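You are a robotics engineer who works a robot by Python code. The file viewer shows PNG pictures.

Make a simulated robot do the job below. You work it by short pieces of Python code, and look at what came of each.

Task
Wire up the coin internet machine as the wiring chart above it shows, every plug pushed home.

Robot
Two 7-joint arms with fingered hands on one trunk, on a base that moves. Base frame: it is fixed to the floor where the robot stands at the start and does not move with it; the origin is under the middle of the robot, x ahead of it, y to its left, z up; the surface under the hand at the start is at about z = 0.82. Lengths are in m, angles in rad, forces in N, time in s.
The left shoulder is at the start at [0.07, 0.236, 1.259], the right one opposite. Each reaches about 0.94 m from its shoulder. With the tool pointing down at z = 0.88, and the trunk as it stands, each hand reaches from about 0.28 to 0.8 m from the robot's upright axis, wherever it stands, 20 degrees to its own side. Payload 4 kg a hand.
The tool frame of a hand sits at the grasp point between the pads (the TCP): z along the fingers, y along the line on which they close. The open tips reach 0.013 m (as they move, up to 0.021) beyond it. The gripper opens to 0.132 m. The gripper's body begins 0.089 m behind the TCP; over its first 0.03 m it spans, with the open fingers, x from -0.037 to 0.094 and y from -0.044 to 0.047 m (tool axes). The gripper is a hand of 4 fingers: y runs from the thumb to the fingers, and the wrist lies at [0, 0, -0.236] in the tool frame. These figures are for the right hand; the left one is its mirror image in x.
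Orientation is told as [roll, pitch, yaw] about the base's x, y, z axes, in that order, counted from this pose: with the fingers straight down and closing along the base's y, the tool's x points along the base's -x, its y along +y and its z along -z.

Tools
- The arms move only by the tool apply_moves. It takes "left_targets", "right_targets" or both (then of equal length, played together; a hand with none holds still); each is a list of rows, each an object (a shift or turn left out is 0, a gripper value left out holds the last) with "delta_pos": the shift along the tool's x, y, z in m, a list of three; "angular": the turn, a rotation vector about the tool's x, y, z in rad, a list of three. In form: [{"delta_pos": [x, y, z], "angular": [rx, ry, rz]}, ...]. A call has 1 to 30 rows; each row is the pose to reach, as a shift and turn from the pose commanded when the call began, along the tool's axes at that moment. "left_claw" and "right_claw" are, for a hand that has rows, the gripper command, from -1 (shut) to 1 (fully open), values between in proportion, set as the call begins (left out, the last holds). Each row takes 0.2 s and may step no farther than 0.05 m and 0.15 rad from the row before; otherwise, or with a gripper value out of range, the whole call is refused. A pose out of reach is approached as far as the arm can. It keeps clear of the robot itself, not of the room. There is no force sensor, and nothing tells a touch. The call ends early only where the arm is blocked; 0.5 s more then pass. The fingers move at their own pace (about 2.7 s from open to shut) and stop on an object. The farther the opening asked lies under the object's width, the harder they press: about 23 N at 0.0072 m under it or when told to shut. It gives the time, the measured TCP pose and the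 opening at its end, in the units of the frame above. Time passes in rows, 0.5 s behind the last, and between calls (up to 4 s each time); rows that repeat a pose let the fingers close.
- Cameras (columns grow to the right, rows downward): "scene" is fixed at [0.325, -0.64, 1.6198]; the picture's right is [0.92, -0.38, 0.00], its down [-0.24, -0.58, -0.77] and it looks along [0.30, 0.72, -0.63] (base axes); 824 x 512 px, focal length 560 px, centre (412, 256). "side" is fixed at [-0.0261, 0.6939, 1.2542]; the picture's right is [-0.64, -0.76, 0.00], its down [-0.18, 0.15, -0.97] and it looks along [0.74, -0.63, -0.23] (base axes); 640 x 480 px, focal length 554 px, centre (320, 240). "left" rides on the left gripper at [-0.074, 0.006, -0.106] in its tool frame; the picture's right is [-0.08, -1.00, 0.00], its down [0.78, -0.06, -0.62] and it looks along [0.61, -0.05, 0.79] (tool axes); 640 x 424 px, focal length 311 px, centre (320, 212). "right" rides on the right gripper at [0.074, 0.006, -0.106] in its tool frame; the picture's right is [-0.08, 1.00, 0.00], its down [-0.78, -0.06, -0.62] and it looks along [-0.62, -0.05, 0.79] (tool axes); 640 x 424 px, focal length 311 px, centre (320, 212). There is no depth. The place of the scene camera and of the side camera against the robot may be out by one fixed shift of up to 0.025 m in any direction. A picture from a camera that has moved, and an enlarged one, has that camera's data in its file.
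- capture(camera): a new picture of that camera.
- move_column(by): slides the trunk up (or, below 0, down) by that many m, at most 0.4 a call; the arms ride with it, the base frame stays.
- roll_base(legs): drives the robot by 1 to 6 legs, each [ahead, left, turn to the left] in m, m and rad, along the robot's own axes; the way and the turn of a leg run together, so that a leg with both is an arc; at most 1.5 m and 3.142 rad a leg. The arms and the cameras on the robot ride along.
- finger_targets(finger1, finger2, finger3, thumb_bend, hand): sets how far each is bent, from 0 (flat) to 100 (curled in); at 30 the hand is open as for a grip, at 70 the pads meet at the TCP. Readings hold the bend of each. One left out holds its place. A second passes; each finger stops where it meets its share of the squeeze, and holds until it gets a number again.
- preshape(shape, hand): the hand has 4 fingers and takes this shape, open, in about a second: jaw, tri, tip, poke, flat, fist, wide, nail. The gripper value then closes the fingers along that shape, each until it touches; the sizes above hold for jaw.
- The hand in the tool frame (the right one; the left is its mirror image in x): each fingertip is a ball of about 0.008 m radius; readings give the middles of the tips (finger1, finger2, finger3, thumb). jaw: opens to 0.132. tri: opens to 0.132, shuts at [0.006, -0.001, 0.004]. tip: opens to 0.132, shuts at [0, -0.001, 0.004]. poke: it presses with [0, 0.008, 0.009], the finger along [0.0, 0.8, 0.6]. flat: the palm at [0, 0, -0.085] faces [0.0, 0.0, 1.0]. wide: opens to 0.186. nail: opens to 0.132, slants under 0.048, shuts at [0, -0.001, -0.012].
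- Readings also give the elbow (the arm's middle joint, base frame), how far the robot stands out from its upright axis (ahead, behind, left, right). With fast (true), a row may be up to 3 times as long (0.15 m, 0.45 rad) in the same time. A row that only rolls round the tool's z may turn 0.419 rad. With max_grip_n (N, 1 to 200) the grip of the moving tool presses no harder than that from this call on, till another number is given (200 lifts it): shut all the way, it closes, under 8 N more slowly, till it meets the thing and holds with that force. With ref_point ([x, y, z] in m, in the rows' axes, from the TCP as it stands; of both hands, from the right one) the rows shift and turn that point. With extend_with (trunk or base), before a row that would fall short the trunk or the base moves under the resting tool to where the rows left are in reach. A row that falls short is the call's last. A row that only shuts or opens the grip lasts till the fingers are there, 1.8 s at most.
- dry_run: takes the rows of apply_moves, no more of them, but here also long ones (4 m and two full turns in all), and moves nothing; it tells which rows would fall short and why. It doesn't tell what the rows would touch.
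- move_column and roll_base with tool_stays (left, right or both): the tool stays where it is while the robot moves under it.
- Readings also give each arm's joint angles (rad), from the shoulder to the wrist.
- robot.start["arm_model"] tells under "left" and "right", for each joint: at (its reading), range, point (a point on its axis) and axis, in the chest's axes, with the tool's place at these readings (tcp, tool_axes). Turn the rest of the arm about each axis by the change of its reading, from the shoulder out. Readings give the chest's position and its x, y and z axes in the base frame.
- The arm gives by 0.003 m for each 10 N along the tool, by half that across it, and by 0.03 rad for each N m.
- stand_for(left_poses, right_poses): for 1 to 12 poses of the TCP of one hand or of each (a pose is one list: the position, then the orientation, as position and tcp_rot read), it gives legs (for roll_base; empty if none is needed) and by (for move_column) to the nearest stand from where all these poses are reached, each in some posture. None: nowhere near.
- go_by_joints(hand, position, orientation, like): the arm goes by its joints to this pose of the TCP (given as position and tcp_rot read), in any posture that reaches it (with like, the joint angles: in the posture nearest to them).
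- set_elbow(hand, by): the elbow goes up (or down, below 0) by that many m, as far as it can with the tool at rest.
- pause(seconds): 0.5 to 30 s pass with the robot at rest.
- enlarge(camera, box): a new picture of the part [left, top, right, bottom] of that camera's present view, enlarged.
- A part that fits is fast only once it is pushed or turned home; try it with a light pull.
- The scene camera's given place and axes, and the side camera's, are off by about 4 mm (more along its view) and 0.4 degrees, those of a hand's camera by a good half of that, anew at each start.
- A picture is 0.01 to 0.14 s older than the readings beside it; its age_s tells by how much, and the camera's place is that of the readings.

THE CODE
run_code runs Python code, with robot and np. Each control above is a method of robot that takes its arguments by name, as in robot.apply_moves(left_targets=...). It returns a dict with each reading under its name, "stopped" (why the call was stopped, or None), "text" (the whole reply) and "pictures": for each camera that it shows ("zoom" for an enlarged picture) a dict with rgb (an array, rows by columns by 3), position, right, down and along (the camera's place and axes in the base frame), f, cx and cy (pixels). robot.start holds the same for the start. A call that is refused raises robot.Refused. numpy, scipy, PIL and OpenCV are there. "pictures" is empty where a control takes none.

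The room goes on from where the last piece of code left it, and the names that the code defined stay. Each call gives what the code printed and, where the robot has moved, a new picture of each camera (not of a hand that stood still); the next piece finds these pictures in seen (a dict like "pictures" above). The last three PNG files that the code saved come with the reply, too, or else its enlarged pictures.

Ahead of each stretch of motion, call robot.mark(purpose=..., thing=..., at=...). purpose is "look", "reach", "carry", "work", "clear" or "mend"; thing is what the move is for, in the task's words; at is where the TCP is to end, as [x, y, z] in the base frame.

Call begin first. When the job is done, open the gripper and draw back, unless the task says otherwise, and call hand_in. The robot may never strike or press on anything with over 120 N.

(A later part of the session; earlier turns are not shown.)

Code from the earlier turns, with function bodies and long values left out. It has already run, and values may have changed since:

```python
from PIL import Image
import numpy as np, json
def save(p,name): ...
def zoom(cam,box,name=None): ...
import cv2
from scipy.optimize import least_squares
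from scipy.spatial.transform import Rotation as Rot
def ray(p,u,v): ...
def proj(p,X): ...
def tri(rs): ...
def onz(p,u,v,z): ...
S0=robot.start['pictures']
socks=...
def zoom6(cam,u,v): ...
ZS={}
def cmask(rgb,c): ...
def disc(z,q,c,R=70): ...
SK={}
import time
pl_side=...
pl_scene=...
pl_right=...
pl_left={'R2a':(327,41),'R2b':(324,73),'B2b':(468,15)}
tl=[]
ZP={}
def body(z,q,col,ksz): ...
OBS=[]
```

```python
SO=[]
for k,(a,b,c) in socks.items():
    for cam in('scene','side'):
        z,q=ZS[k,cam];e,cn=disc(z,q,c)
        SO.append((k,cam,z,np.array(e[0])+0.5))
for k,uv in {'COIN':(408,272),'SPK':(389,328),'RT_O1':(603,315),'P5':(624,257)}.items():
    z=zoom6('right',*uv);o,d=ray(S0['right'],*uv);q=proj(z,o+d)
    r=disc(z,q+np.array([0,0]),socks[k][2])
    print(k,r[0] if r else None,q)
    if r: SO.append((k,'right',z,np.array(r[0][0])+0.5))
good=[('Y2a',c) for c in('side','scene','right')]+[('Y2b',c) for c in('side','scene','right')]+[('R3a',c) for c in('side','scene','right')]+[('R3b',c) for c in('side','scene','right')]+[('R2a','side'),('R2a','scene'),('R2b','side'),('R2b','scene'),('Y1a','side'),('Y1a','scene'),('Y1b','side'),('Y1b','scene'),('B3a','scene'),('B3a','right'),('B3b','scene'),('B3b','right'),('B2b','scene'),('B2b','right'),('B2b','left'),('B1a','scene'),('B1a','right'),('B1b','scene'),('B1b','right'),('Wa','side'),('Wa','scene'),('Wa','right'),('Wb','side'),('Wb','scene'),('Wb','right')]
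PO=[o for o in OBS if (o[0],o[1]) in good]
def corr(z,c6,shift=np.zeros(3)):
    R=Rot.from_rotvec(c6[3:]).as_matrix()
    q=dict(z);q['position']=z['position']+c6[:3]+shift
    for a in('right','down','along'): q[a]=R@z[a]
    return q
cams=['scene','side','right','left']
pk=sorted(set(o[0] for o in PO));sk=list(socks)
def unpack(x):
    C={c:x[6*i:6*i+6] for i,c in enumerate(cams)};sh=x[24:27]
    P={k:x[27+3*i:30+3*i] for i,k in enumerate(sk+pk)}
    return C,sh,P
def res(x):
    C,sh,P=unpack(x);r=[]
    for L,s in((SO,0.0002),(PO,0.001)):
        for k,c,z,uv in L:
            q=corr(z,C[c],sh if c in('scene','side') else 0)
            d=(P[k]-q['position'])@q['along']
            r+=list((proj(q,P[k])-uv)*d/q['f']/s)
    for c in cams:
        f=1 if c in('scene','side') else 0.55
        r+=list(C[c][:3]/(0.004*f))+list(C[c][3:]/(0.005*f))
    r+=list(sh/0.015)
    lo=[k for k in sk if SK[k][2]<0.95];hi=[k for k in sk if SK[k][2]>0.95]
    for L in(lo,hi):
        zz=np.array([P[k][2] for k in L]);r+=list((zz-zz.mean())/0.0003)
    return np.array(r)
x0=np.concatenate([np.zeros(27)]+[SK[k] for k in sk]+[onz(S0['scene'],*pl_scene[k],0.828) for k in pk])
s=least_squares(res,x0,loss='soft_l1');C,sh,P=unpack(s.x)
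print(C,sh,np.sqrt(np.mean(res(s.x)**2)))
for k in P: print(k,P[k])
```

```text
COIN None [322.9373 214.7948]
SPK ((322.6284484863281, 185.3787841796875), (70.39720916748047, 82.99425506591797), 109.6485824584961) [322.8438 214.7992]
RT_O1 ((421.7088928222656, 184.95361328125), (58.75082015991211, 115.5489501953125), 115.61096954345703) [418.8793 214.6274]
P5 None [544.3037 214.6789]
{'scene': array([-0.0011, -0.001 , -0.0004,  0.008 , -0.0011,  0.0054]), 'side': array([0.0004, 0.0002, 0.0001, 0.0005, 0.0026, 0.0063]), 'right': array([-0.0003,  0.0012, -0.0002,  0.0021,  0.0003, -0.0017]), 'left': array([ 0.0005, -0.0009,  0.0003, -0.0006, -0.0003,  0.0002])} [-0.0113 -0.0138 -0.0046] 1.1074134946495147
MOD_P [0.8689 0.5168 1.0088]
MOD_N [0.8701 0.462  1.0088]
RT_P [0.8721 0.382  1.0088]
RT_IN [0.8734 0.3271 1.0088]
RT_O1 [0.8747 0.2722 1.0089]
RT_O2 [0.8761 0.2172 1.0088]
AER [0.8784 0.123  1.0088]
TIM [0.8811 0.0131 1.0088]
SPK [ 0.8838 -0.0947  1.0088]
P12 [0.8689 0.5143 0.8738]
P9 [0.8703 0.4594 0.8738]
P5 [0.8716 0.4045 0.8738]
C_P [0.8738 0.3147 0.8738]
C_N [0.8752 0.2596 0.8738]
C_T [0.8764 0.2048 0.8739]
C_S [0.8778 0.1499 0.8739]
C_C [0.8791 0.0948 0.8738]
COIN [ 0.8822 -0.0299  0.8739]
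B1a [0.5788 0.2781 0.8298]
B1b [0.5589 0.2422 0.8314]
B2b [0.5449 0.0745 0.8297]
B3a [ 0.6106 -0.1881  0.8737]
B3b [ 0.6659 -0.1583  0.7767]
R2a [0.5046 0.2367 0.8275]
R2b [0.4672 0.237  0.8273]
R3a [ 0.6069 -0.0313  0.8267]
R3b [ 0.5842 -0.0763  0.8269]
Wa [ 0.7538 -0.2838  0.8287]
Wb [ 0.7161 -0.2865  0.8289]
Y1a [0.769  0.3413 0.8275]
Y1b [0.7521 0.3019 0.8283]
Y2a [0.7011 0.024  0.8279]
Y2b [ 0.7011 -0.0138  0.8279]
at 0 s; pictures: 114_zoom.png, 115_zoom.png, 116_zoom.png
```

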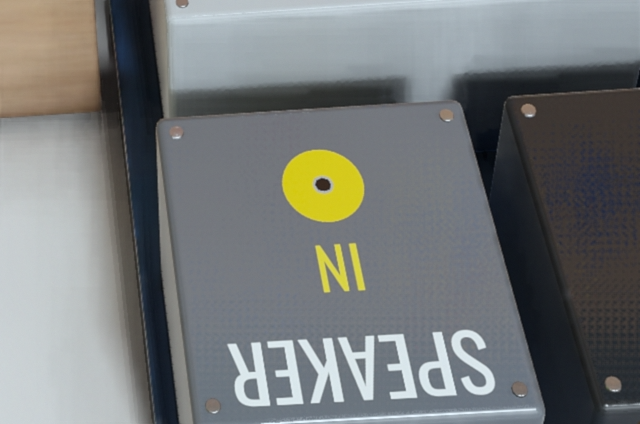

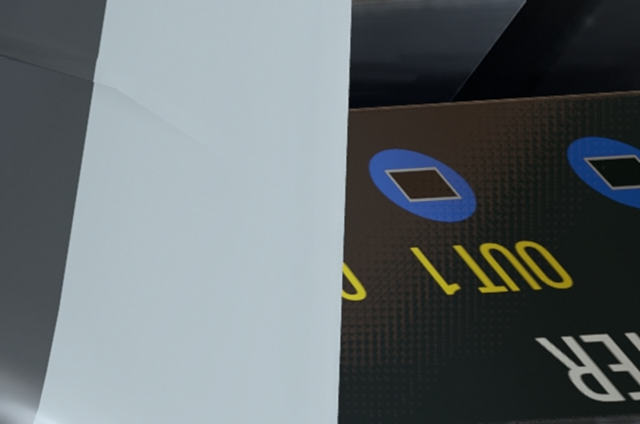

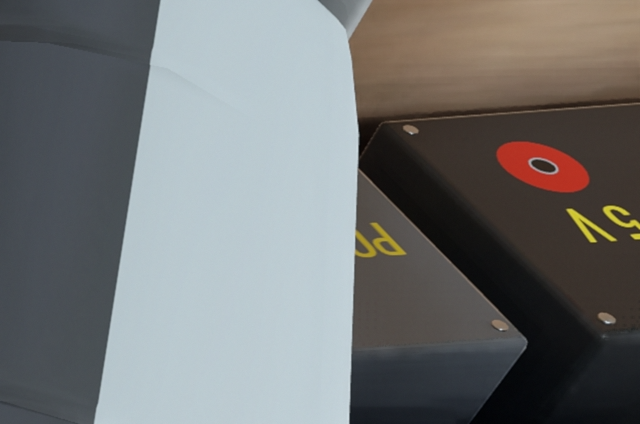

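```python
from scipy.ndimage import distance_transform_edt, map_coordinates
from scipy.spatial import ConvexHull
def feat(rgb,c):
    x=cv2.GaussianBlur(rgb,(0,0),0.8).astype(float);r,g,b=x[...,0],x[...,1],x[...,2]
    if c=='r': return ((r-g)-1.2*np.abs(g-b))/(r+20)-0.24
    if c=='b': return (b-r)/(b+r+20)-0.13
    if c=='y': return ((g-b)-1.2*np.abs(r-g))/(g+20)-0.22
    if c=='w': return np.minimum(0.22-(r-b)/(r+20),(g-150)/200)
def sdf(m):
    return np.where(m,-(distance_transform_edt(m)-0.5),distance_transform_edt(~m)-0.5)
# dims: Lb,wb,hb,Lp,wp,hp,Lr,r1,r2
DIM={'r':[0.030,0.012,0.012,0.010,0.0055,0.0055,0.008,0.0035,0.0026],
     'y':[0.025,0.010,0.010,0.013,0.0035,0.0035,0.008,0.0035,0.0026],
     'b':[0.026,0.016,0.014,0.013,0.012,0.009,0.008,0.0035,0.0026],
     'w':[0.026,0.017,0.009,0.011,0.012,0.0045,0.008,0.0035,0.0026]}
th=np.linspace(0,2*np.pi,33)[:-1]
def ring(a,r): return np.c_[np.full(len(th),a),r*np.cos(th),r*np.sin(th)]
def rect(a,w,h): return np.array([[a,sx*w/2,sy*h/2] for sx in(-1,1) for sy in(-1,1)])
def parts(c,D=None):
    Lb,wb,hb,Lp,wp,hp,Lr,r1,r2=D if D is not None else DIM[c]
    rel=np.r_[ring(-Lb,r1),ring(-Lb-Lr,r2)]
    if c in'ry':
        bod=np.r_[ring(0,wb/2),ring(-Lb,wb/2)]
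        r=wp/2
        pin=np.r_[ring(0,r),ring(Lp-r,r),ring(Lp-r*0.5,r*0.866),ring(Lp-r*0.134,r*0.5),[[Lp,0,0]]]
    else:
        e=0.0008
        bod=np.r_[rect(0,wb-2*e,hb-2*e),rect(-Lb,wb-2*e,hb-2*e),rect(-e,wb,hb-2*e),rect(-e,wb-2*e,hb),rect(-Lb+e,wb,hb-2*e),rect(-Lb+e,wb-2*e,hb)]
        ch=0.0015
        pin=np.r_[rect(0,wp,hp),rect(Lp-ch,wp,hp),rect(Lp,wp-1.5*ch,max(hp-2*ch,0.002))]
    return bod,pin,rel
def hull2(q):
    h=ConvexHull(q);return q[h.vertices]
def inside(poly,pts,m=0):
    e=np.roll(poly,-1,0)-poly;n=np.c_[e[:,1],-e[:,0]];n/=np.linalg.norm(n,axis=1)[:,None]+1e-12
    return (((pts[:,None,:]-poly[None])*n[None]).sum(-1)).max(1)<m
def contour(z,c,p,R,which,D=None,step=4,occl=()):
    # 3D (plug frame) contour samples and their 2D normals
    PS=parts(c,D);Q=[proj(z,p+X@R.T) for X in PS];H=[ConvexHull(q) for q in Q];out=[]
    for w in which:
        v=H[w].vertices
        for i,j in zip(v,np.roll(v,-1)):
            e=Q[w][j]-Q[w][i];L=np.linalg.norm(e)
            if L<0.3: continue
            n=np.array([e[1],-e[0]])/L;N=int(L/step+np.random.rand())
            for t in (np.arange(N)+0.5)/max(N,1):
                q=Q[w][i]+t*e
                if any(inside(Q[o][H[o].vertices],q[None],1.0)[0] for o in range(3) if o!=w and (o in which or o in occl)): continue
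                out.append((w,i,j,t,n[0],n[1],q[0],q[1]))
    return np.array(out)
def cpts(cs,c,D=None):
    PS=parts(c,D)
    return np.array([PS[int(w)][int(i)]*(1-t)+PS[int(w)][int(j)]*t for w,i,j,t in cs[:,:4]])
def overlay(z,c,p,R,D=None,im=None,col=(0,255,0)):
    im=z['rgb'].copy() if im is None else im
    for X in parts(c,D):
        h=hull2(proj(z,p+X@R.T))-0.5
        cv2.polylines(im,[np.round(h*16).astype(np.int32)],True,col,1,cv2.LINE_AA,4)
    return im
def Rz(a): return Rot.from_euler('z',a).as_matrix()
# fix swapped pair
ZP['B3a','right'],ZP['B3b','right']=ZP['B3b','right'],ZP['B3a','right']
def cc(z,c): return corr(z,C[c],sh if c in('scene','side') else 0)
yaw0={'R1a':103,'R1b':103,'Y1a':-22,'Y1b':-18,'B1a':157,'B1b':155,'R2a':88,'R2b':90,'B2a':68,'B2b':65,'Y2a':-5,'Y2b':0,'R3a':180,'R3b':177,'B3a':212,'B3b':222,'Wa':90,'Wb':88}
PP={}
for k in pl_side:
    c=k[0].lower();cam='scene' if k in pl_scene else 'side'
    z,q=ZP[k,cam];X=onz(cc(z,cam),*q,0.8275);a=np.radians(yaw0[k])
    PP[k]=np.r_[X+Rz(a)@[DIM[c][0]/2,0,0],a,0,0]
def PR(v): return v[:3],Rot.from_euler('ZYX',v[3:6]).as_matrix()
def sheet(keys=None,name='t.png',sz=200):
    tl=[]
    for (k,cam),(z,q) in ZP.items():
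        if keys and k not in keys: continue
        zz=cc(z,cam);p,R=PR(PP[k]);c=k[0].lower()
        im=overlay(zz,c,p,R);q=proj(zz,p-R[:,0]*0.012)
        s=0.062*zz['f']/((p-zz['position'])@zz['along'])
        t=cv2.resize(cv2.getRectSubPix(im,(int(s),int(s)),(float(q[0]),float(q[1]))),(sz,sz),interpolation=cv2.INTER_AREA)
        cv2.putText(t,k+' '+cam,(2,14),0,0.5,(0,0,0),1);tl.append(t)
    while len(tl)%8: tl.append(np.zeros_like(tl[0]))
    Image.fromarray(np.vstack([np.hstack(tl[i:i+8]) for i in range(0,len(tl),8)])).save(name)
sheet()
```

```text
at 0 s; pictures: t.png
```

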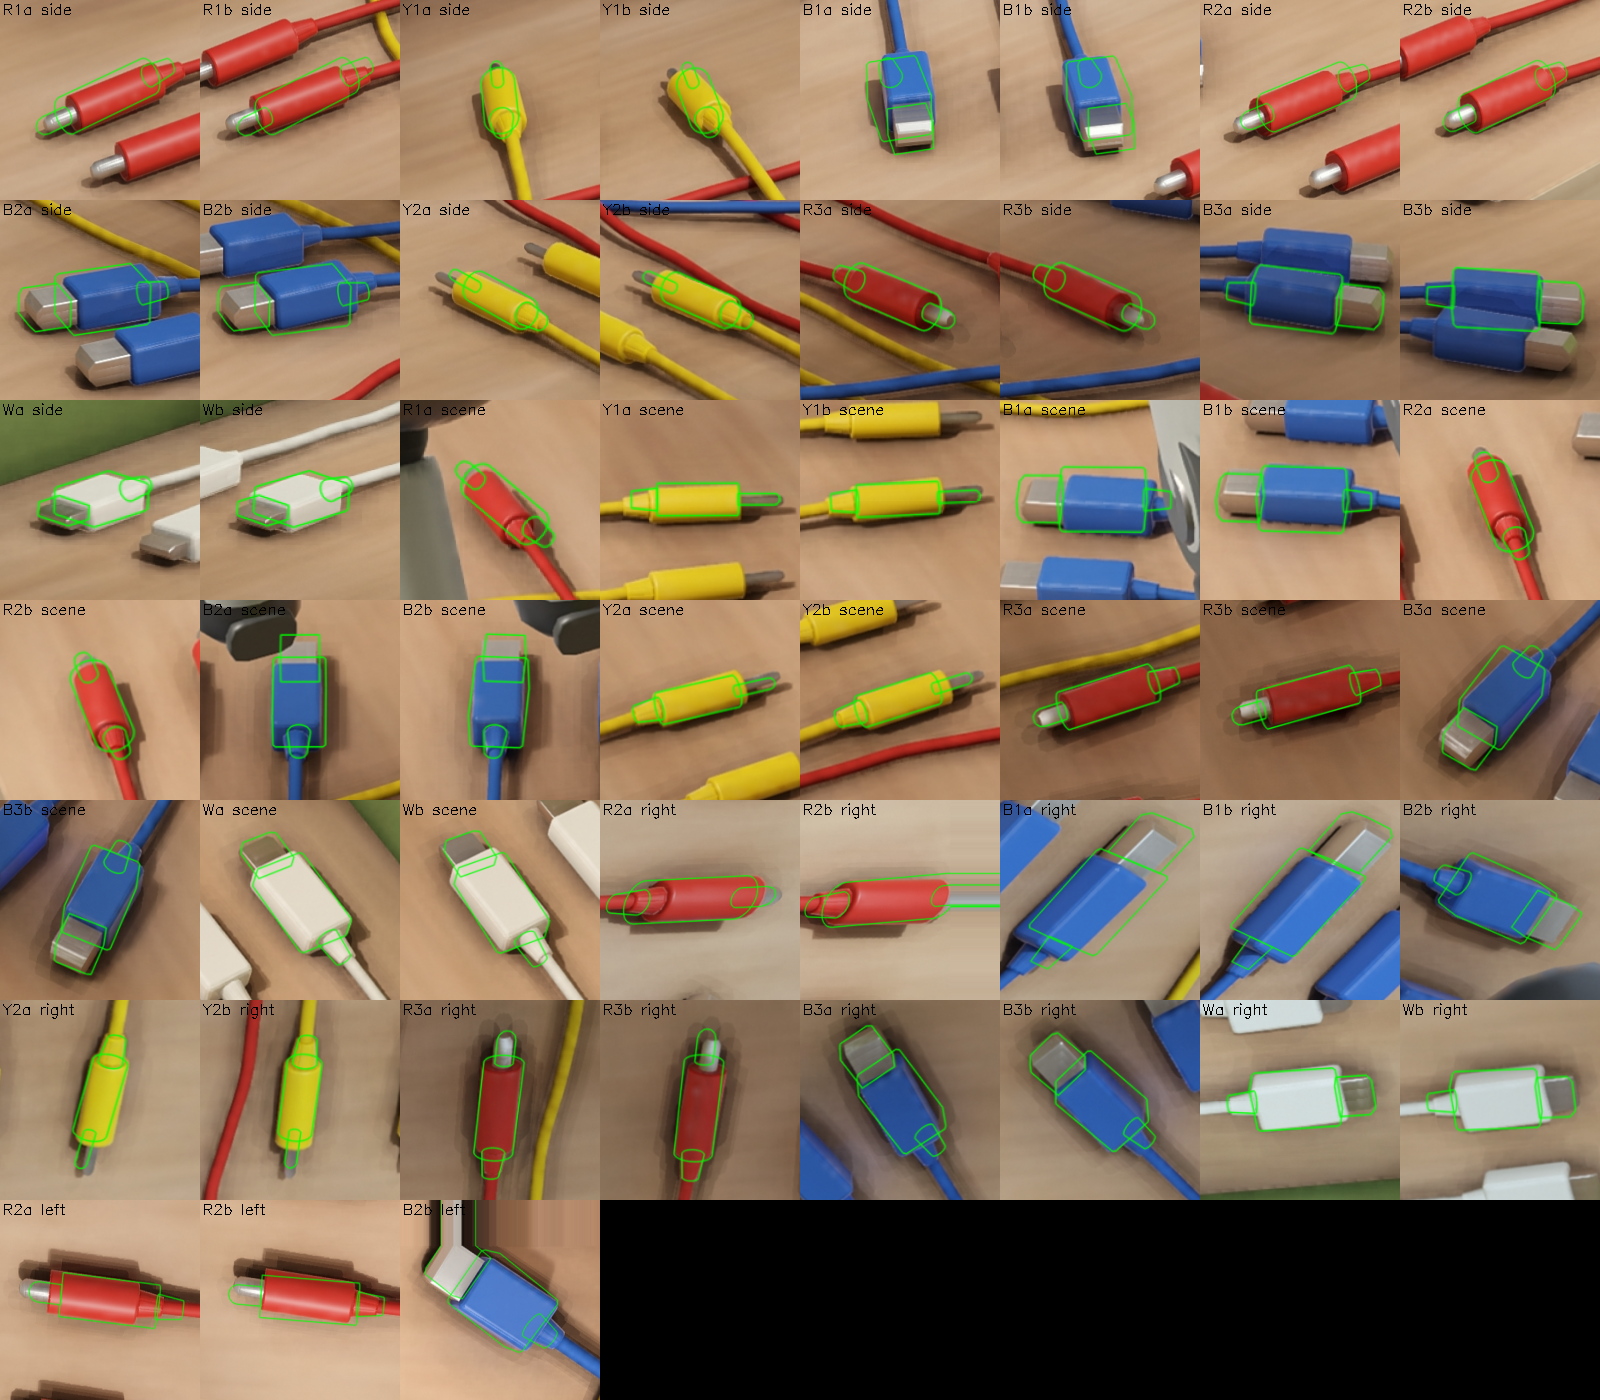

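```python
def edges(z,c,p,R,rng,F=None,step=5,which=(0,2),D=None):
    F=feat(z['rgb'],c) if F is None else F
    cs=contour(z,c,p,R,which,D,step,occl=(1,))
    if len(cs)==0: return cs,np.zeros((0,2))
    d=(p-z['position'])@z['along'];r=max(rng*z['f']/d,3)
    ts=np.arange(-r,r+0.01,0.5);keep=[];tg=[]
    Hh,Ww=F.shape
    for i,s in enumerate(cs):
        q=s[6:8][None]+ts[:,None]*s[4:6][None]
        if q.min()<1 or q[:,0].max()>Ww-2 or q[:,1].max()>Hh-2: continue
        v=map_coordinates(F,[q[:,1]-0.5,q[:,0]-0.5],order=1)
        j=np.where((v[:-1]>0)&(v[1:]<=0))[0]
        if len(j)==0: continue
        t=ts[j]+0.5*v[j]/(v[j]-v[j+1]);t=t[np.argmin(abs(t))]
        keep.append(i);tg.append(s[6:8]+t*s[4:6])
    return cs[keep],np.array(tg).reshape(-1,2)
FE={key:feat(z['rgb'],key[0][0].lower()) for key,(z,q) in ZP.items()}
for k,q in {'COIN':None}.items(): pass
z=zoom6('right',408,272);r=disc(z,np.array([328,215]),'y');print(r[0] if r else None)
z=zoom6('right',624,257);r=disc(z,np.array([543,166]),'r');print(r[0] if r else None)
if r: SO.append(('P5','right',z,np.array(r[0][0])+0.5))
keys=list(PP)
from scipy.sparse import lil_matrix
def joint(rng):
    global C,sh
    E=[]
    for (k,cam),(z,q) in ZP.items():
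        c=k[0].lower();p,R=PR(PP[k])
        cs,tg=edges(cc(z,cam),c,p,R,rng,FE[k,cam],step=7)
        if len(cs)>3: E.append((k,cam,z,cs,tg,cs[:,0].astype(int),cs[:,1].astype(int),cs[:,2].astype(int)))
    n0=27;n1=n0+3*len(sk);n2=n1+5*len(keys)
    def un(x):
        C={c:x[6*i:6*i+6] for i,c in enumerate(cams)};sh=x[24:27]
        Ps={k:x[n0+3*i:n0+3+3*i] for i,k in enumerate(sk)}
        Pp={k:np.r_[x[n1+5*i:n1+5+5*i],0] for i,k in enumerate(keys)}
        D={}
        for i,c in enumerate('rybw'):
            d=list(DIM[c]);d[0:3]=x[n2+3*i:n2+3*i+3]
            if c in'ry': d[2]=d[1]
            D[c]=d
        return C,sh,Ps,Pp,D,x[-1]
    def rs(x):
        C,sh,Ps,Pp,D,zt=un(x);r=[]
        PS={c:parts(c,D[c]) for c in D}
        CC={}
        for k,c,z,uv in SO:
            q=corr(z,C[c],sh if c in('scene','side') else 0);d=(Ps[k]-q['position'])@q['along']
            r.append((proj(q,Ps[k])-uv)*d/q['f']/0.00012)
        for k,cam,z,cs,tg,w,i,j in E:
            c=k[0].lower();q=corr(z,C[cam],sh if cam in('scene','side') else 0);p,R=PR(Pp[k])
            off=np.cumsum([0]+[len(a) for a in PS[c]]);A=np.vstack(PS[c])
            X=A[off[w]+i]*(1-cs[:,3:4])+A[off[w]+j]*cs[:,3:4]
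            d=(p-q['position'])@q['along']
            r.append(((proj(q,p+X@R.T)-tg)*cs[:,4:6]).sum(1)*d/q['f']/0.0005)
        for c in cams:
            f=1 if c in('scene','side') else 0.55
            r+=[C[c][:3]/(0.004*f),C[c][3:]/(0.005*f)]
        r.append(sh/0.015)
        for L in(lo,hi):
            zz=np.array([Ps[k][2] for k in L]);r.append((zz-zz.mean())/0.0002)
        for k in keys:
            p,R=PR(Pp[k]);c=k[0].lower()
            r.append([Pp[k][4]/0.04,((p-R[:,0]*D[c][0]/2)[2]-D[c][2]/2-zt)/0.0004])
        r.append((x[n2:n2+12]-np.array([DIM[c][:3] for c in'rybw']).ravel())/0.01)
        return np.concatenate(r)
    x0=np.concatenate([C[c] for c in cams]+[sh]+[P[k] for k in sk]+[PP[k][:5] for k in keys]+[DIM[c][:3] for c in'rybw']+[[0.822]])
    s=least_squares(rs,x0,loss='cauchy',f_scale=1.5,x_scale=0.001,max_nfev=12)
    C,sh,Ps,Pp,D,zt=un(s.x);P.update(Ps);PP.update(Pp);DIM.update(D)
    print(rng,np.median(abs(s.fun)),zt,{c:np.round(D[c][:3],4) for c in D})
    return zt
lo=[k for k in sk if SK[k][2]<0.95];hi=[k for k in sk if SK[k][2]>0.95]
t0=time.time()
for rng in(0.004,0.003,0.0015): ZT=joint(rng);print(time.time()-t0)
print(C,sh)
for k in keys: print(k,PP[k][:3],np.degrees(PP[k][3:5]))
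for k in sk: print(k,P[k])
sheet()
```

```text
None
((542.561767578125, 166.40330505371094), (43.232322692871094, 97.88380432128906), 108.85812377929688)
0.004 0.7510222006794143 0.8214033733794189 {'r': array([0.0281, 0.0122, 0.0122]), 'y': array([0.0262, 0.0106, 0.0106]), 'b': array([0.0265, 0.0142, 0.0124]), 'w': array([0.0257, 0.0165, 0.0091])}
14.83699631690979
0.003 0.3922450643524194 0.8223850802102235 {'r': array([0.0274, 0.0121, 0.0121]), 'y': array([0.0275, 0.0105, 0.0105]), 'b': array([0.0264, 0.0142, 0.0124]), 'w': array([0.0262, 0.0162, 0.0093])}
33.745569944381714
0.0015 0.22445662234656574 0.8324998016932827 {'r': array([0.0267, 0.0118, 0.0118]), 'y': array([0.0266, 0.0102, 0.0102]), 'b': array([0.0259, 0.0138, 0.012 ]), 'w': array([0.0257, 0.0156, 0.0092])}
55.238521337509155
{'scene': array([-0.0051,  0.0197, -0.0115,  0.0085,  0.0008,  0.0048]), 'side': array([ 0.0099, -0.0284,  0.0034,  0.0004,  0.0041,  0.0048]), 'right': array([ 0.0094,  0.0153, -0.0061,  0.0025,  0.006 , -0.0016]), 'left': array([ 0.0003, -0.0026, -0.0019, -0.0012, -0.    ,  0.0011])} [ 0.0037 -0.002  -0.0123]
R1a [0.6945 0.4141 0.8379] [98.097  -0.8443]
R1b [0.6733 0.4071 0.8299] [99.1421 -4.9155]
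Y1a [0.7752 0.3314 0.8377] [-18.9967  -0.5609]
Y1b [0.7594 0.2937 0.8393] [-14.2395  -1.7373]
B1a [0.568  0.2837 0.8387] [151.2028   0.2099]
B1b [0.5493 0.2504 0.8386] [152.2776   0.143 ]
R2a [0.5084 0.251  0.8379] [87.5312 -0.1415]
R2b [0.4724 0.2517 0.8381] [86.6396 -0.3302]
B2a [0.5859 0.0801 0.8386] [67.8299  1.8007]
B2b [0.5512 0.0924 0.8391] [68.3678  2.9688]
Y2a [0.7106 0.0304 0.8378] [-1.0946 -0.4823]
Y2b [ 0.7103 -0.0056  0.8378] [ 0.851  -0.5097]
R3a [ 0.5897 -0.0232  0.8375] [181.9327  -0.1518]
R3b [ 0.5685 -0.0642  0.8377] [173.8886  -0.3218]
B3a [ 0.6108 -0.1529  0.8387] [205.0956  -0.5683]
B3b [ 0.6304 -0.1832  0.8383] [215.9714   0.1585]
Wa [ 0.7476 -0.2522  0.8371] [93.5995  0.4357]
Wb [ 0.7112 -0.2545  0.8372] [93.3878  0.6486]
MOD_P [0.8583 0.5049 1.0123]
MOD_N [0.8595 0.4521 1.0124]
RT_P [0.8613 0.3752 1.0124]
RT_IN [0.8626 0.3223 1.0124]
RT_O1 [0.8638 0.2695 1.0124]
RT_O2 [0.865  0.2165 1.0124]
AER [0.8672 0.1258 1.0123]
TIM [0.8697 0.0201 1.0123]
SPK [ 0.8721 -0.0837  1.0123]
P12 [0.8581 0.5025 0.8825]
P9 [0.8594 0.4496 0.8825]
P5 [0.8606 0.3968 0.8826]
C_P [0.8626 0.3104 0.8825]
C_N [0.8639 0.2573 0.8825]
C_T [0.8651 0.2046 0.8826]
C_S [0.8663 0.1517 0.8826]
C_C [0.8676 0.0987 0.8825]
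COIN [ 0.8704 -0.0213  0.8825]
at 0 s; pictures: t.png
```

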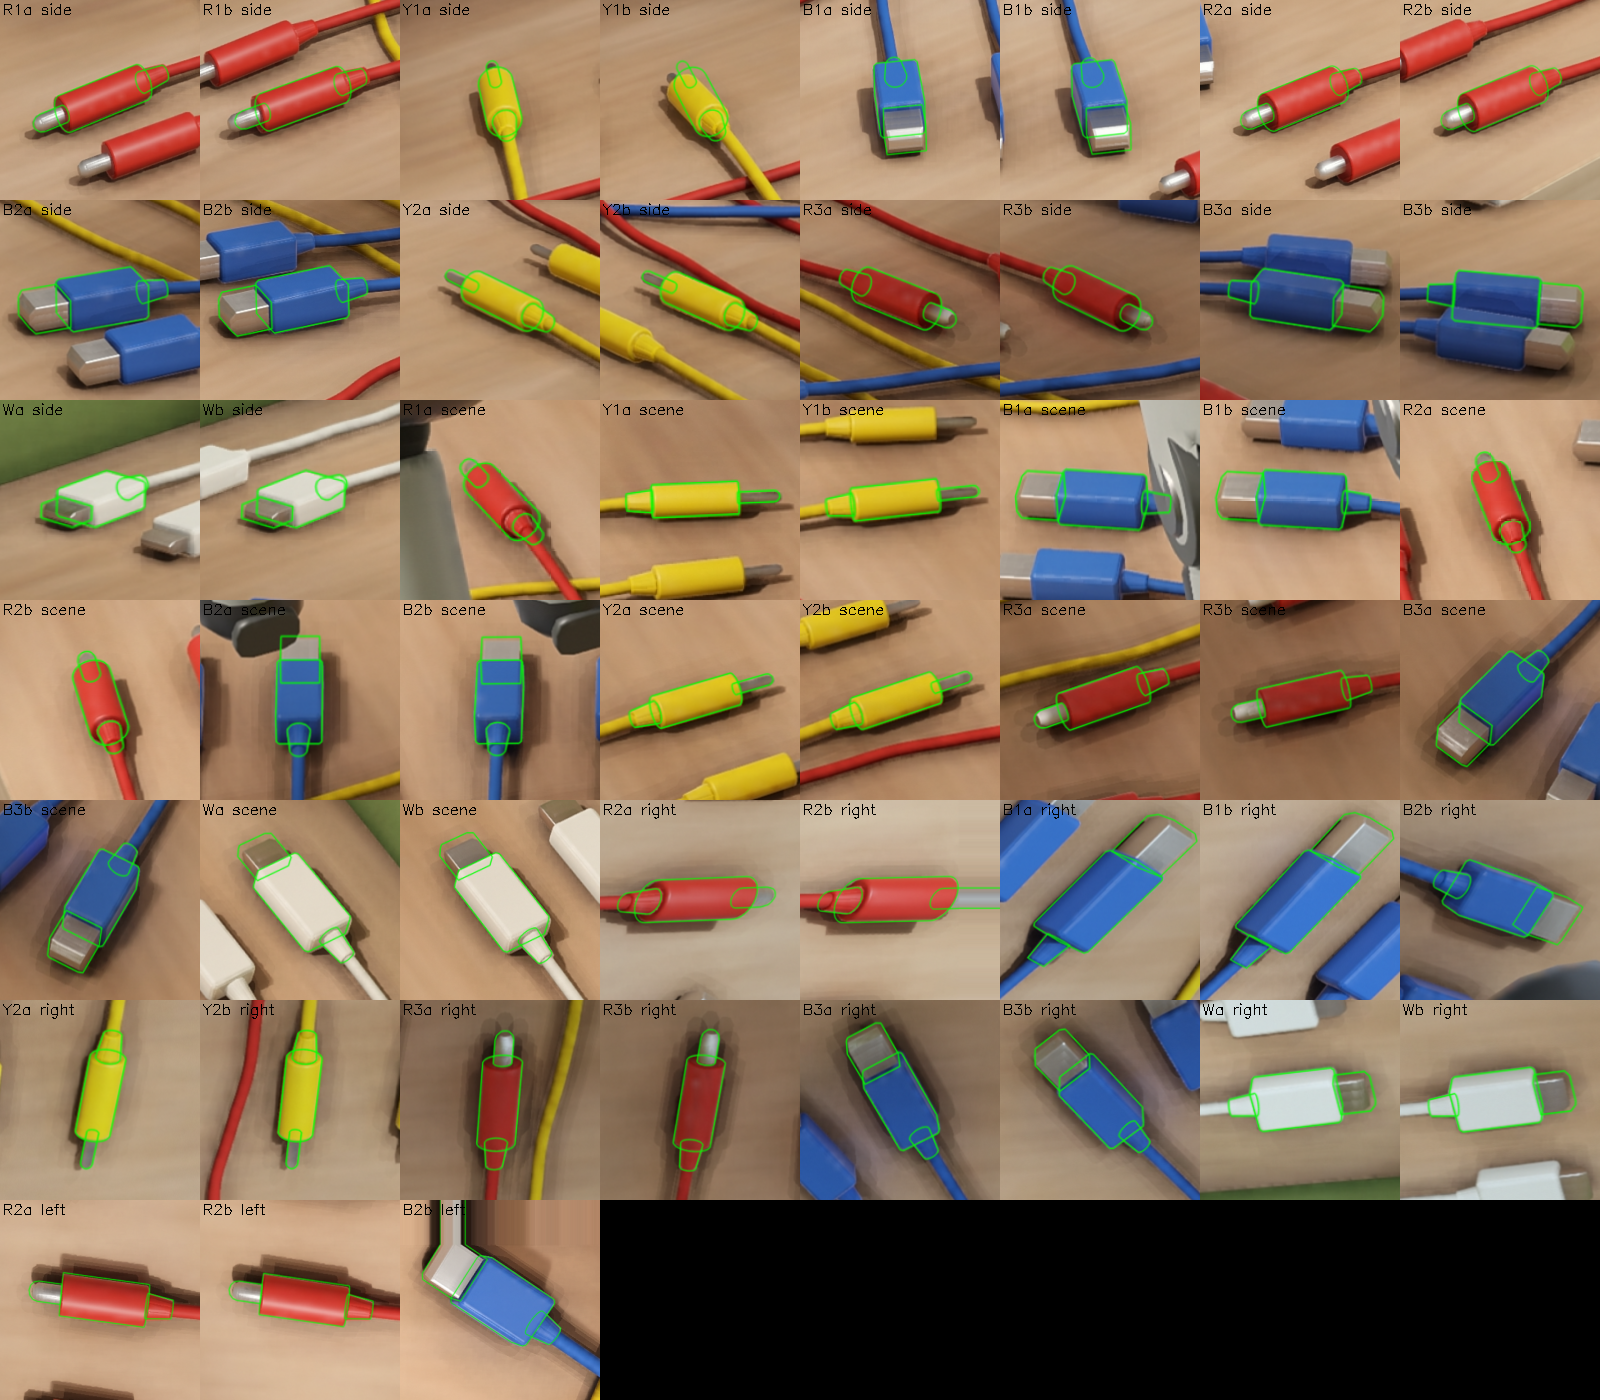

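```python
# restart from the first (well-scaled) solution
s_old=(dict(C),sh.copy(),dict(PP))
C,sh,P0=unpack(s.x);C={k:v.copy() for k,v in C.items()};sh=sh.copy()
A=np.array([P[k] for k in sk]);B=np.array([P0[k] for k in sk])
sc=np.linalg.norm(B[0]-B[8])/np.linalg.norm(A[0]-A[8])
for k in PP: PP[k][:3]=(PP[k][:3]-A.mean(0))*sc+B.mean(0)
for k in sk: P[k]=P0[k].copy()
for c in DIM: DIM[c]=list(np.array(DIM[c][:3])*sc)+list(DIM[c][3:])
PP['Y1b'][3]=np.radians(-22);PP['Y1b'][1]-=0.002
def rob(r,f=1.5): return np.sign(r)*f*np.sqrt(np.log1p((r/f)**2))
pairs=[('MOD_P','MOD_N'),('RT_P','RT_IN'),('RT_IN','RT_O1'),('RT_O1','RT_O2'),('P12','P9'),('P9','P5'),('C_P','C_N'),('C_N','C_T'),('C_T','C_S'),('C_S','C_C')]
def joint(rng):
    global C,sh
    E=[]
    for (k,cam),(z,q) in ZP.items():
        c=k[0].lower();p,R=PR(PP[k]);q=cc(z,cam)
        cs,tg=edges(q,c,p,R,rng,FE[k,cam],step=7)
        if len(cs)>3: E.append((k,cam,z,cs,tg,cs[:,0].astype(int),cs[:,1].astype(int),cs[:,2].astype(int),(p-q['position'])@q['along']))
    dS=[(P[k]-z['position'])@z['along'] for k,c,z,uv in SO]
    n0=27;n1=n0+3*len(sk);n2=n1+5*len(keys)
    def un(x):
        C={c:x[6*i:6*i+6] for i,c in enumerate(cams)};sh=x[24:27]
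        Ps={k:x[n0+3*i:n0+3+3*i] for i,k in enumerate(sk)}
        Pp={k:np.r_[x[n1+5*i:n1+5+5*i],0] for i,k in enumerate(keys)}
        D={}
        for i,c in enumerate('rybw'):
            d=list(DIM[c]);d[0:3]=x[n2+3*i:n2+3*i+3]
            if c in'ry': d[2]=d[1]
            D[c]=d
        return C,sh,Ps,Pp,D,x[-1]
    def rs(x):
        C,sh,Ps,Pp,D,zt=un(x);r=[]
        PS={c:parts(c,D[c]) for c in D}
        for (k,c,z,uv),d in zip(SO,dS):
            q=corr(z,C[c],sh if c in('scene','side') else 0)
            r.append(rob((proj(q,Ps[k])-uv)*d/q['f']/0.00012))
        for k,cam,z,cs,tg,w,i,j,d in E:
            c=k[0].lower();q=corr(z,C[cam],sh if cam in('scene','side') else 0);p,R=PR(Pp[k])
            off=np.cumsum([0]+[len(a) for a in PS[c]]);A=np.vstack(PS[c])
            X=A[off[w]+i]*(1-cs[:,3:4])+A[off[w]+j]*cs[:,3:4]
            r.append(rob(((proj(q,p+X@R.T)-tg)*cs[:,4:6]).sum(1)*d/q['f']/0.0005))
        for c in cams:
            f=1 if c in('scene','side') else 0.5
            r+=[C[c][:3]/(0.003*f),C[c][3:]/(0.005*f)]
        r.append(sh/0.015)
        for L in(lo,hi):
            zz=np.array([Ps[k][2] for k in L]);r.append((zz-zz.mean())/0.0002)
        r.append([(np.linalg.norm(Ps[a]-Ps[b])-0.055)/0.0001 for a,b in pairs])
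        for k in keys:
            p,R=PR(Pp[k]);c=k[0].lower()
            r.append([Pp[k][4]/0.03,rob(((p-R[:,0]*D[c][0]/2)[2]-D[c][2]/2-zt)/0.0003)])
        r.append((x[n2:n2+12]-np.array([DIM[c][:3] for c in'rybw']).ravel())/0.01)
        return np.concatenate(r)
    x0=np.concatenate([C[c] for c in cams]+[sh]+[P[k] for k in sk]+[PP[k][:5] for k in keys]+[DIM[c][:3] for c in'rybw']+[[0.822]])
    s=least_squares(rs,x0,x_scale=0.001,max_nfev=15)
    C,sh,Ps,Pp,D,zt=un(s.x);P.update(Ps);PP.update(Pp);DIM.update(D)
    print(rng,np.median(abs(s.fun)),zt,{c:np.round(D[c][:3],4) for c in D})
    return zt
PP['R1b'][2]=PP['R1a'][2];z,q=ZP['R1b','side'];PP['R1b'][:3]=onz(cc(z,'side'),*q,0.8275)+Rz(PP['R1b'][3])@[0.014,0,0];PP['R1b'][4]=0
for rng in(0.004,0.003,0.0015): ZT=joint(rng)
print(C,sh)
for k in keys: print(k,PP[k][:3],np.degrees(PP[k][3:5]))
for k in sk: print(k,P[k])
```

```text
0.004 0.25114044822836334 0.8190192243945349 {'r': array([0.0278, 0.0122, 0.0122]), 'y': array([0.0281, 0.0106, 0.0106]), 'b': array([0.0271, 0.0143, 0.0124]), 'w': array([0.0269, 0.0163, 0.0094])}
0.003 0.239091102699873 0.8191247555602005 {'r': array([0.028 , 0.0122, 0.0122]), 'y': array([0.0284, 0.0105, 0.0105]), 'b': array([0.0272, 0.0143, 0.0124]), 'w': array([0.0269, 0.0163, 0.0094])}
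0.0015 0.23111318843802203 0.8190809276399351 {'r': array([0.0279, 0.0122, 0.0122]), 'y': array([0.0281, 0.0105, 0.0105]), 'b': array([0.0272, 0.0143, 0.0124]), 'w': array([0.0269, 0.0162, 0.0095])}
{'scene': array([-0.0016, -0.0015, -0.0007,  0.0083, -0.0005,  0.0045]), 'side': array([0.0011, 0.0009, 0.0005, 0.0005, 0.0034, 0.0047]), 'right': array([ 0.0004,  0.0008, -0.0008,  0.0023,  0.0047, -0.002 ]), 'left': array([-0.0003, -0.0007,  0.0008, -0.0017,  0.0005,  0.0011])} [-0.0118 -0.0133 -0.0069]
R1a [0.6985 0.4229 0.8247] [94.5611  1.4238]
R1b [0.6618 0.4227 0.825 ] [88.4853  0.9718]
Y1a [0.7828 0.3363 0.8243] [-18.3387   0.1581]
Y1b [0.7664 0.2994 0.8245] [-8.2678  2.1535]
B1a [0.5668 0.2871 0.8251] [150.3979   1.0278]
B1b [0.5474 0.2523 0.8253] [152.2225   0.1025]
R2a [0.5051 0.2528 0.8245] [87.4239  0.0245]
R2b [0.4677 0.2535 0.8246] [86.3012 -0.0241]
B2a [0.5857 0.0754 0.8252] [67.7263  1.8529]
B2b [0.5495 0.0881 0.8258] [68.384   2.8439]
Y2a [0.7151 0.0235 0.8245] [-0.847 -0.527]
Y2b [ 0.715  -0.014   0.8245] [ 0.9279 -0.4225]
R3a [ 0.5895 -0.0323  0.8242] [182.2989  -0.3055]
R3b [ 0.5673 -0.0749  0.8243] [173.834   -0.1889]
B3a [ 0.6113 -0.167   0.8252] [204.9878  -0.0508]
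B3b [ 0.6315 -0.1988  0.825 ] [216.0629   0.1988]
Wa [ 0.7536 -0.2701  0.8238] [93.5453  0.5702]
Wb [ 0.7156 -0.2727  0.8241] [93.8869  0.0034]
MOD_P [0.8686 0.5167 1.0061]
MOD_N [0.8698 0.4617 1.0062]
RT_P [0.8717 0.3818 1.0061]
RT_IN [0.8729 0.3268 1.0062]
RT_O1 [0.8742 0.2719 1.0062]
RT_O2 [0.8755 0.2169 1.0062]
AER [0.8777 0.1226 1.0061]
TIM [0.8803 0.0127 1.0061]
SPK [ 0.8828 -0.0952  1.0061]
P12 [0.8686 0.5141 0.8711]
P9 [0.8699 0.4592 0.8712]
P5 [0.8711 0.4042 0.8712]
C_P [0.8732 0.3144 0.8712]
C_N [0.8746 0.2594 0.8711]
C_T [0.8757 0.2044 0.8712]
C_S [0.877  0.1495 0.8712]
C_C [0.8783 0.0945 0.8712]
COIN [ 0.8812 -0.0303  0.8712]
at 0 s; pictures: none, as the robot has not moved
```

```python
def ortho(cam,x0=0.40,x1=0.95,y0=-0.60,y1=0.62,res=0.0008,z=0.8215,mag=3,pic=None):
    xs=np.arange(x1,x0,-res);ys=np.arange(y1,y0,-res)
    G=np.stack(np.meshgrid(xs,ys,indexing='ij'),-1);G=np.dstack([G,np.full(G.shape[:2],z)])
    out=np.zeros(G.shape[:2]+(3,),np.uint8)
    W,H=(824,512) if cam=='scene' else (640,480)
    q0=proj(cc(S0[cam],cam),G)
    w,h=W//mag,H//mag
    for l in range(0,W,w-6):
        for t in range(0,H,h-6):
            l2,t2=min(l,W-w),min(t,H-h)
            m=(q0[...,0]>l2+1)&(q0[...,0]<l2+w-1)&(q0[...,1]>t2+1)&(q0[...,1]<t2+h-1)
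            if m.sum()<50: continue
            zz=cc(zoom(cam,[l2,t2,l2+w,t2+h]),cam);q=proj(zz,G).astype(np.float32)-0.5
            im=cv2.remap(zz['rgb'],q[...,0],q[...,1],cv2.INTER_LINEAR);out[m]=im[m]
    for x in np.arange(np.ceil(x0*10)/10,x1,0.1):
        r=int((x1-x)/res);cv2.line(out,(0,r),(12,r),(255,255,255),1);cv2.putText(out,'%.1f'%x,(14,r+4),0,0.45,(255,255,255),1)
        for y in np.arange(np.ceil(y0*10)/10,y1,0.1):
            cv2.drawMarker(out,(int((y1-y)/res),r),(255,255,255),0,7,1)
    for y in np.arange(np.ceil(y0*10)/10,y1,0.1):
        cv2.putText(out,'%.1f'%y,(int((y1-y)/res)-12,out.shape[0]-6),0,0.45,(255,255,255),1)
    return out
Image.fromarray(np.vstack([ortho('scene'),ortho('side')])).save('map.png')
AM=robot.start['arm_model']
def fk(hand,q,full=False):
    m=AM[hand];T=np.eye(4);pts=[]
    for a,p,q0,qi in zip(m['axis'],m['point'],m['at'],q):
        a=np.array(a)/np.linalg.norm(a);p=np.array(p)
        pts.append(T[:3,:3]@p+T[:3,3])
        R=Rot.from_rotvec(a*(qi-q0)).as_matrix();M=np.eye(4);M[:3,:3]=R;M[:3,3]=p-R@p;T=T@M
    p=T[:3,:3]@np.array(m['tcp'])+T[:3,3];R=T[:3,:3]@np.array(m['tool_axes']).T
    return (p,R,np.array(pts)) if full else (p,R)
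R00=np.diag([-1.,1,-1])
def rpy2R(r): return Rot.from_euler('xyz',r).as_matrix()@R00
def R2rpy(R): return Rot.from_matrix(R@R00.T).as_euler('xyz')
def graspR(hand,yaw,tilt):
    d=np.array([np.cos(yaw),np.sin(yaw),0]);up=np.array([0,0,1.])
    zt=np.sin(tilt)*d-np.cos(tilt)*up;xt=-np.cos(tilt)*d-np.sin(tilt)*up
    if hand=='left': xt=-xt
    return np.c_[xt,np.cross(zt,xt),zt]
print(R2rpy(graspR('right',0,0.6)),R2rpy(graspR('left',0,0.6)))
print(fk('right',robot.start['right_joint angles']))
```

```text
[ 0.  -0.6  0. ] [0.     0.6    3.1416]
(array([ 0.4396, -0.1887, -0.0372]), array([[-1.    ,  0.002 ,  0.0043],
       [ 0.002 ,  1.    ,  0.0011],
       [-0.0043,  0.0011, -1.    ]]))
at 0 s; pictures: map.png
```

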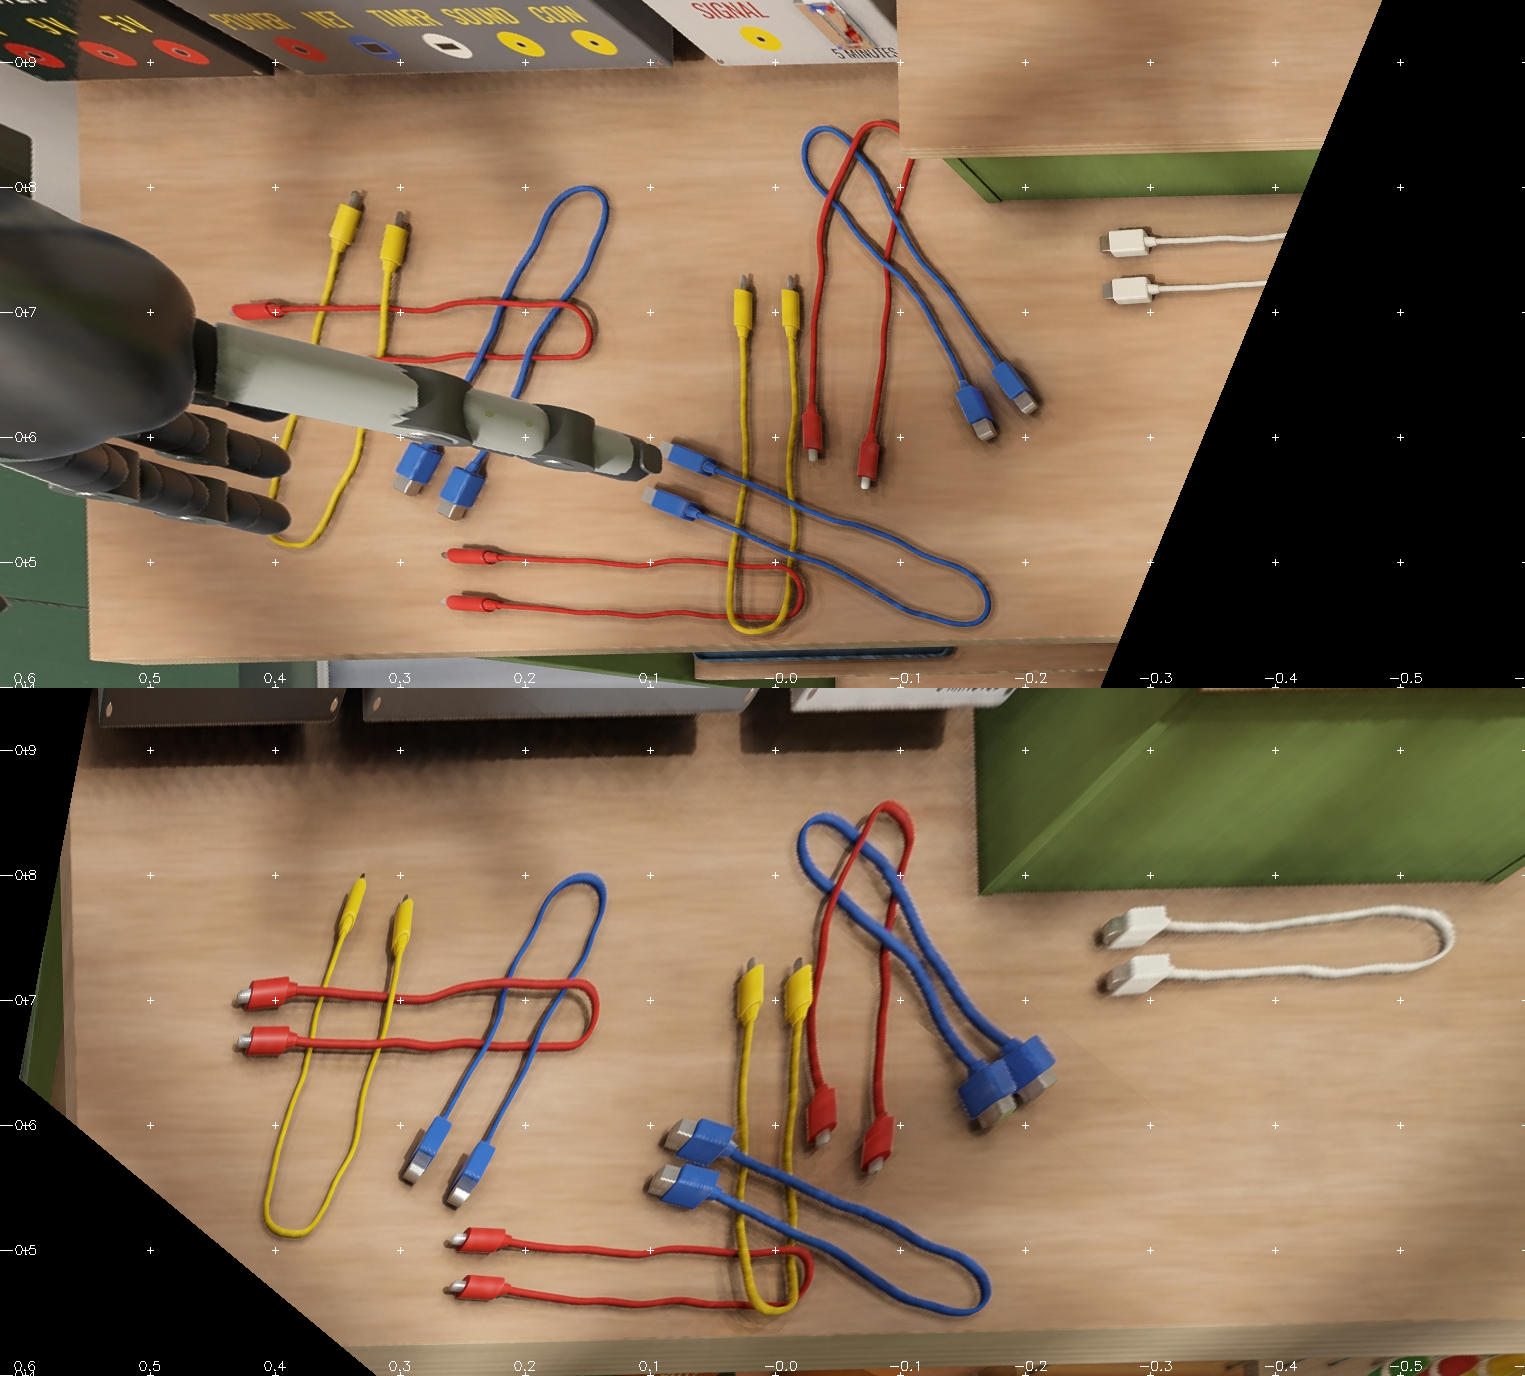

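```python
CH0=np.array(robot.start['chest position']);
LIM=np.array(AM['left']['range'])
def fkJ(hand,q):
    m=AM[hand];R=np.eye(3);t=np.zeros(3);ax=[];pt=[]
    for a,p,q0,qi in zip(AX[hand],PT[hand],m['at'],q):
        ax.append(R@a);pt.append(R@p+t)
        K=np.array([[0,-a[2],a[1]],[a[2],0,-a[0]],[-a[1],a[0],0]]);d=qi-q0
        r=np.eye(3)+np.sin(d)*K+(1-np.cos(d))*K@K
        t=t+R@(p-r@p);R=R@r
    p=R@np.array(m['tcp'])+t;Rt=R@np.array(m['tool_axes']).T
    ax=np.array(ax);pt=np.array(pt)
    return p,Rt,np.r_[np.cross(ax,p-pt).T,ax.T],pt
AX={h:[np.array(a)/np.linalg.norm(a) for a in AM[h]['axis']] for h in AM};PT={h:np.array(AM[h]['point']) for h in AM}
def rv(R): return cv2.Rodrigues(R)[0].ravel()
def ik(hand,p,R,q0,it=60,center=0.0):
    q=np.array(q0,float);mid=LIM.mean(1);hw=(LIM[:,1]-LIM[:,0])/2
    for i in range(it):
        pp,RR,J,_=fkJ(hand,q);e=np.r_[p-pp,0.3*rv(R@RR.T)];J=J*np.r_[1,1,1,.3,.3,.3][:,None]
        Jp=J.T@np.linalg.inv(J@J.T+1e-4*np.eye(6));dq=Jp@e
        if center and i<it-8:
            m=np.minimum(q-LIM[:,0],LIM[:,1]-q);g=-np.sign(q-mid)*np.exp(-m/0.25)
            dq+=(np.eye(7)-Jp@J)@g*center
        n=abs(dq).max();q=np.clip(q+dq*min(1,0.3/max(n,1e-9)),LIM[:,0],LIM[:,1])
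        if not center and np.linalg.norm(e)<2e-4: break
    pp,RR,J,_=fkJ(hand,q);e=np.r_[p-pp,0.3*rv(R@RR.T)]
    return q,np.linalg.norm(e)
def margin(q): return np.minimum(q-LIM[:,0],LIM[:,1]-q).min()
rng_=np.random.default_rng(0)
def best_ik(hand,p,R,ch,n=8):
    out=[]
    for i in range(n):
        q,e=ik(hand,p-ch,R,rng_.uniform(LIM[:,0],LIM[:,1]),50,0.3)
        if e<0.002: out.append((margin(q),q))
    return sorted(out,key=lambda a:-a[0])
WY=np.arctan2(P['SPK'][0]-P['MOD_P'][0],P['MOD_P'][1]-P['SPK'][1]);print('wall yaw',np.degrees(WY))
TILT=np.radians(35)
t0=time.time()
for dx,dz in((0,-0.1),(0.1,0),(0.1,-0.1)):
    ch=CH0+[dx,0,dz];print('--',dx,dz)
    for hand,ks in(('left',['P12','MOD_P','C_N','C_C']),('right',['P5','C_P','RT_O1','C_C','SPK'])):
        for k in ks:
            o=best_ik(hand,P[k]-[0.02,0,0],graspR(hand,WY,TILT),ch,6)
            print(hand,k,[(round(m,2),np.round(q,2).tolist()) for m,q in o[:1]])
print(time.time()-t0)
```

```text
wall yaw 1.3290293237307997
-- 0 -0.1
left P12 [(np.float64(0.33), [1.23, 0.34, 0.39, 0.37, -0.03, -1.06, -2.04])]
left MOD_P [(np.float64(0.43), [1.39, 0.34, 0.31, 0.46, 0.0, -1.3, -2.01])]
left C_N [(np.float64(0.63), [1.06, 0.23, -0.26, 0.82, -0.73, -1.11, -0.72])]
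left C_C [(np.float64(0.4), [1.14, -0.0, -0.48, 0.7, -0.55, -1.13, -0.63])]
right P5 []
right C_P []
right RT_O1 []
right C_C []
right SPK [(np.float64(0.39), [1.49, -0.01, -0.54, 0.45, -0.96, -1.06, -0.32])]
-- 0.1 0
left P12 [(np.float64(0.77), [1.42, 0.92, -1.8, 1.0, -0.63, 0.02, 0.17])]
left MOD_P [(np.float64(0.53), [1.82, 0.97, -2.04, 1.13, -0.8, 0.1, 0.28])]
left C_N [(np.float64(0.7), [1.46, 0.65, -1.81, 1.32, -0.76, -0.38, 0.6])]
left C_C [(np.float64(0.6), [0.82, 0.2, -0.66, 1.2, -0.75, -1.16, -0.22])]
right P5 []
right C_P []
right RT_O1 []
right C_C [(np.float64(0.18), [0.9, -0.22, -0.76, 0.83, -0.16, -1.18, -0.66])]
right SPK [(np.float64(0.32), [0.77, -0.08, -0.38, 1.39, 0.51, -1.57, -1.72])]
-- 0.1 -0.1
left P12 [(np.float64(0.6), [0.83, 0.3, 0.57, 1.11, -0.79, -1.4, -1.39])]
left MOD_P [(np.float64(0.31), [1.02, 0.25, 0.4, 1.22, 0.32, -1.7, -2.33])]
left C_N [(np.float64(0.55), [1.7, 0.67, -1.88, 1.42, -0.92, -0.28, 0.73])]
left C_C [(np.float64(0.46), [1.71, 0.29, -1.91, 1.28, -1.0, -0.3, 1.0])]
right P5 []
right C_P []
right RT_O1 []
right C_C [(np.float64(0.21), [1.11, -0.19, -0.74, 0.86, -0.8, -1.26, -0.08])]
right SPK [(np.float64(0.41), [2.01, 0.27, -2.01, 1.29, -1.06, -0.02, 1.03])]
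4.189456224441528
at 0 s; pictures: none, as the robot has not moved
```

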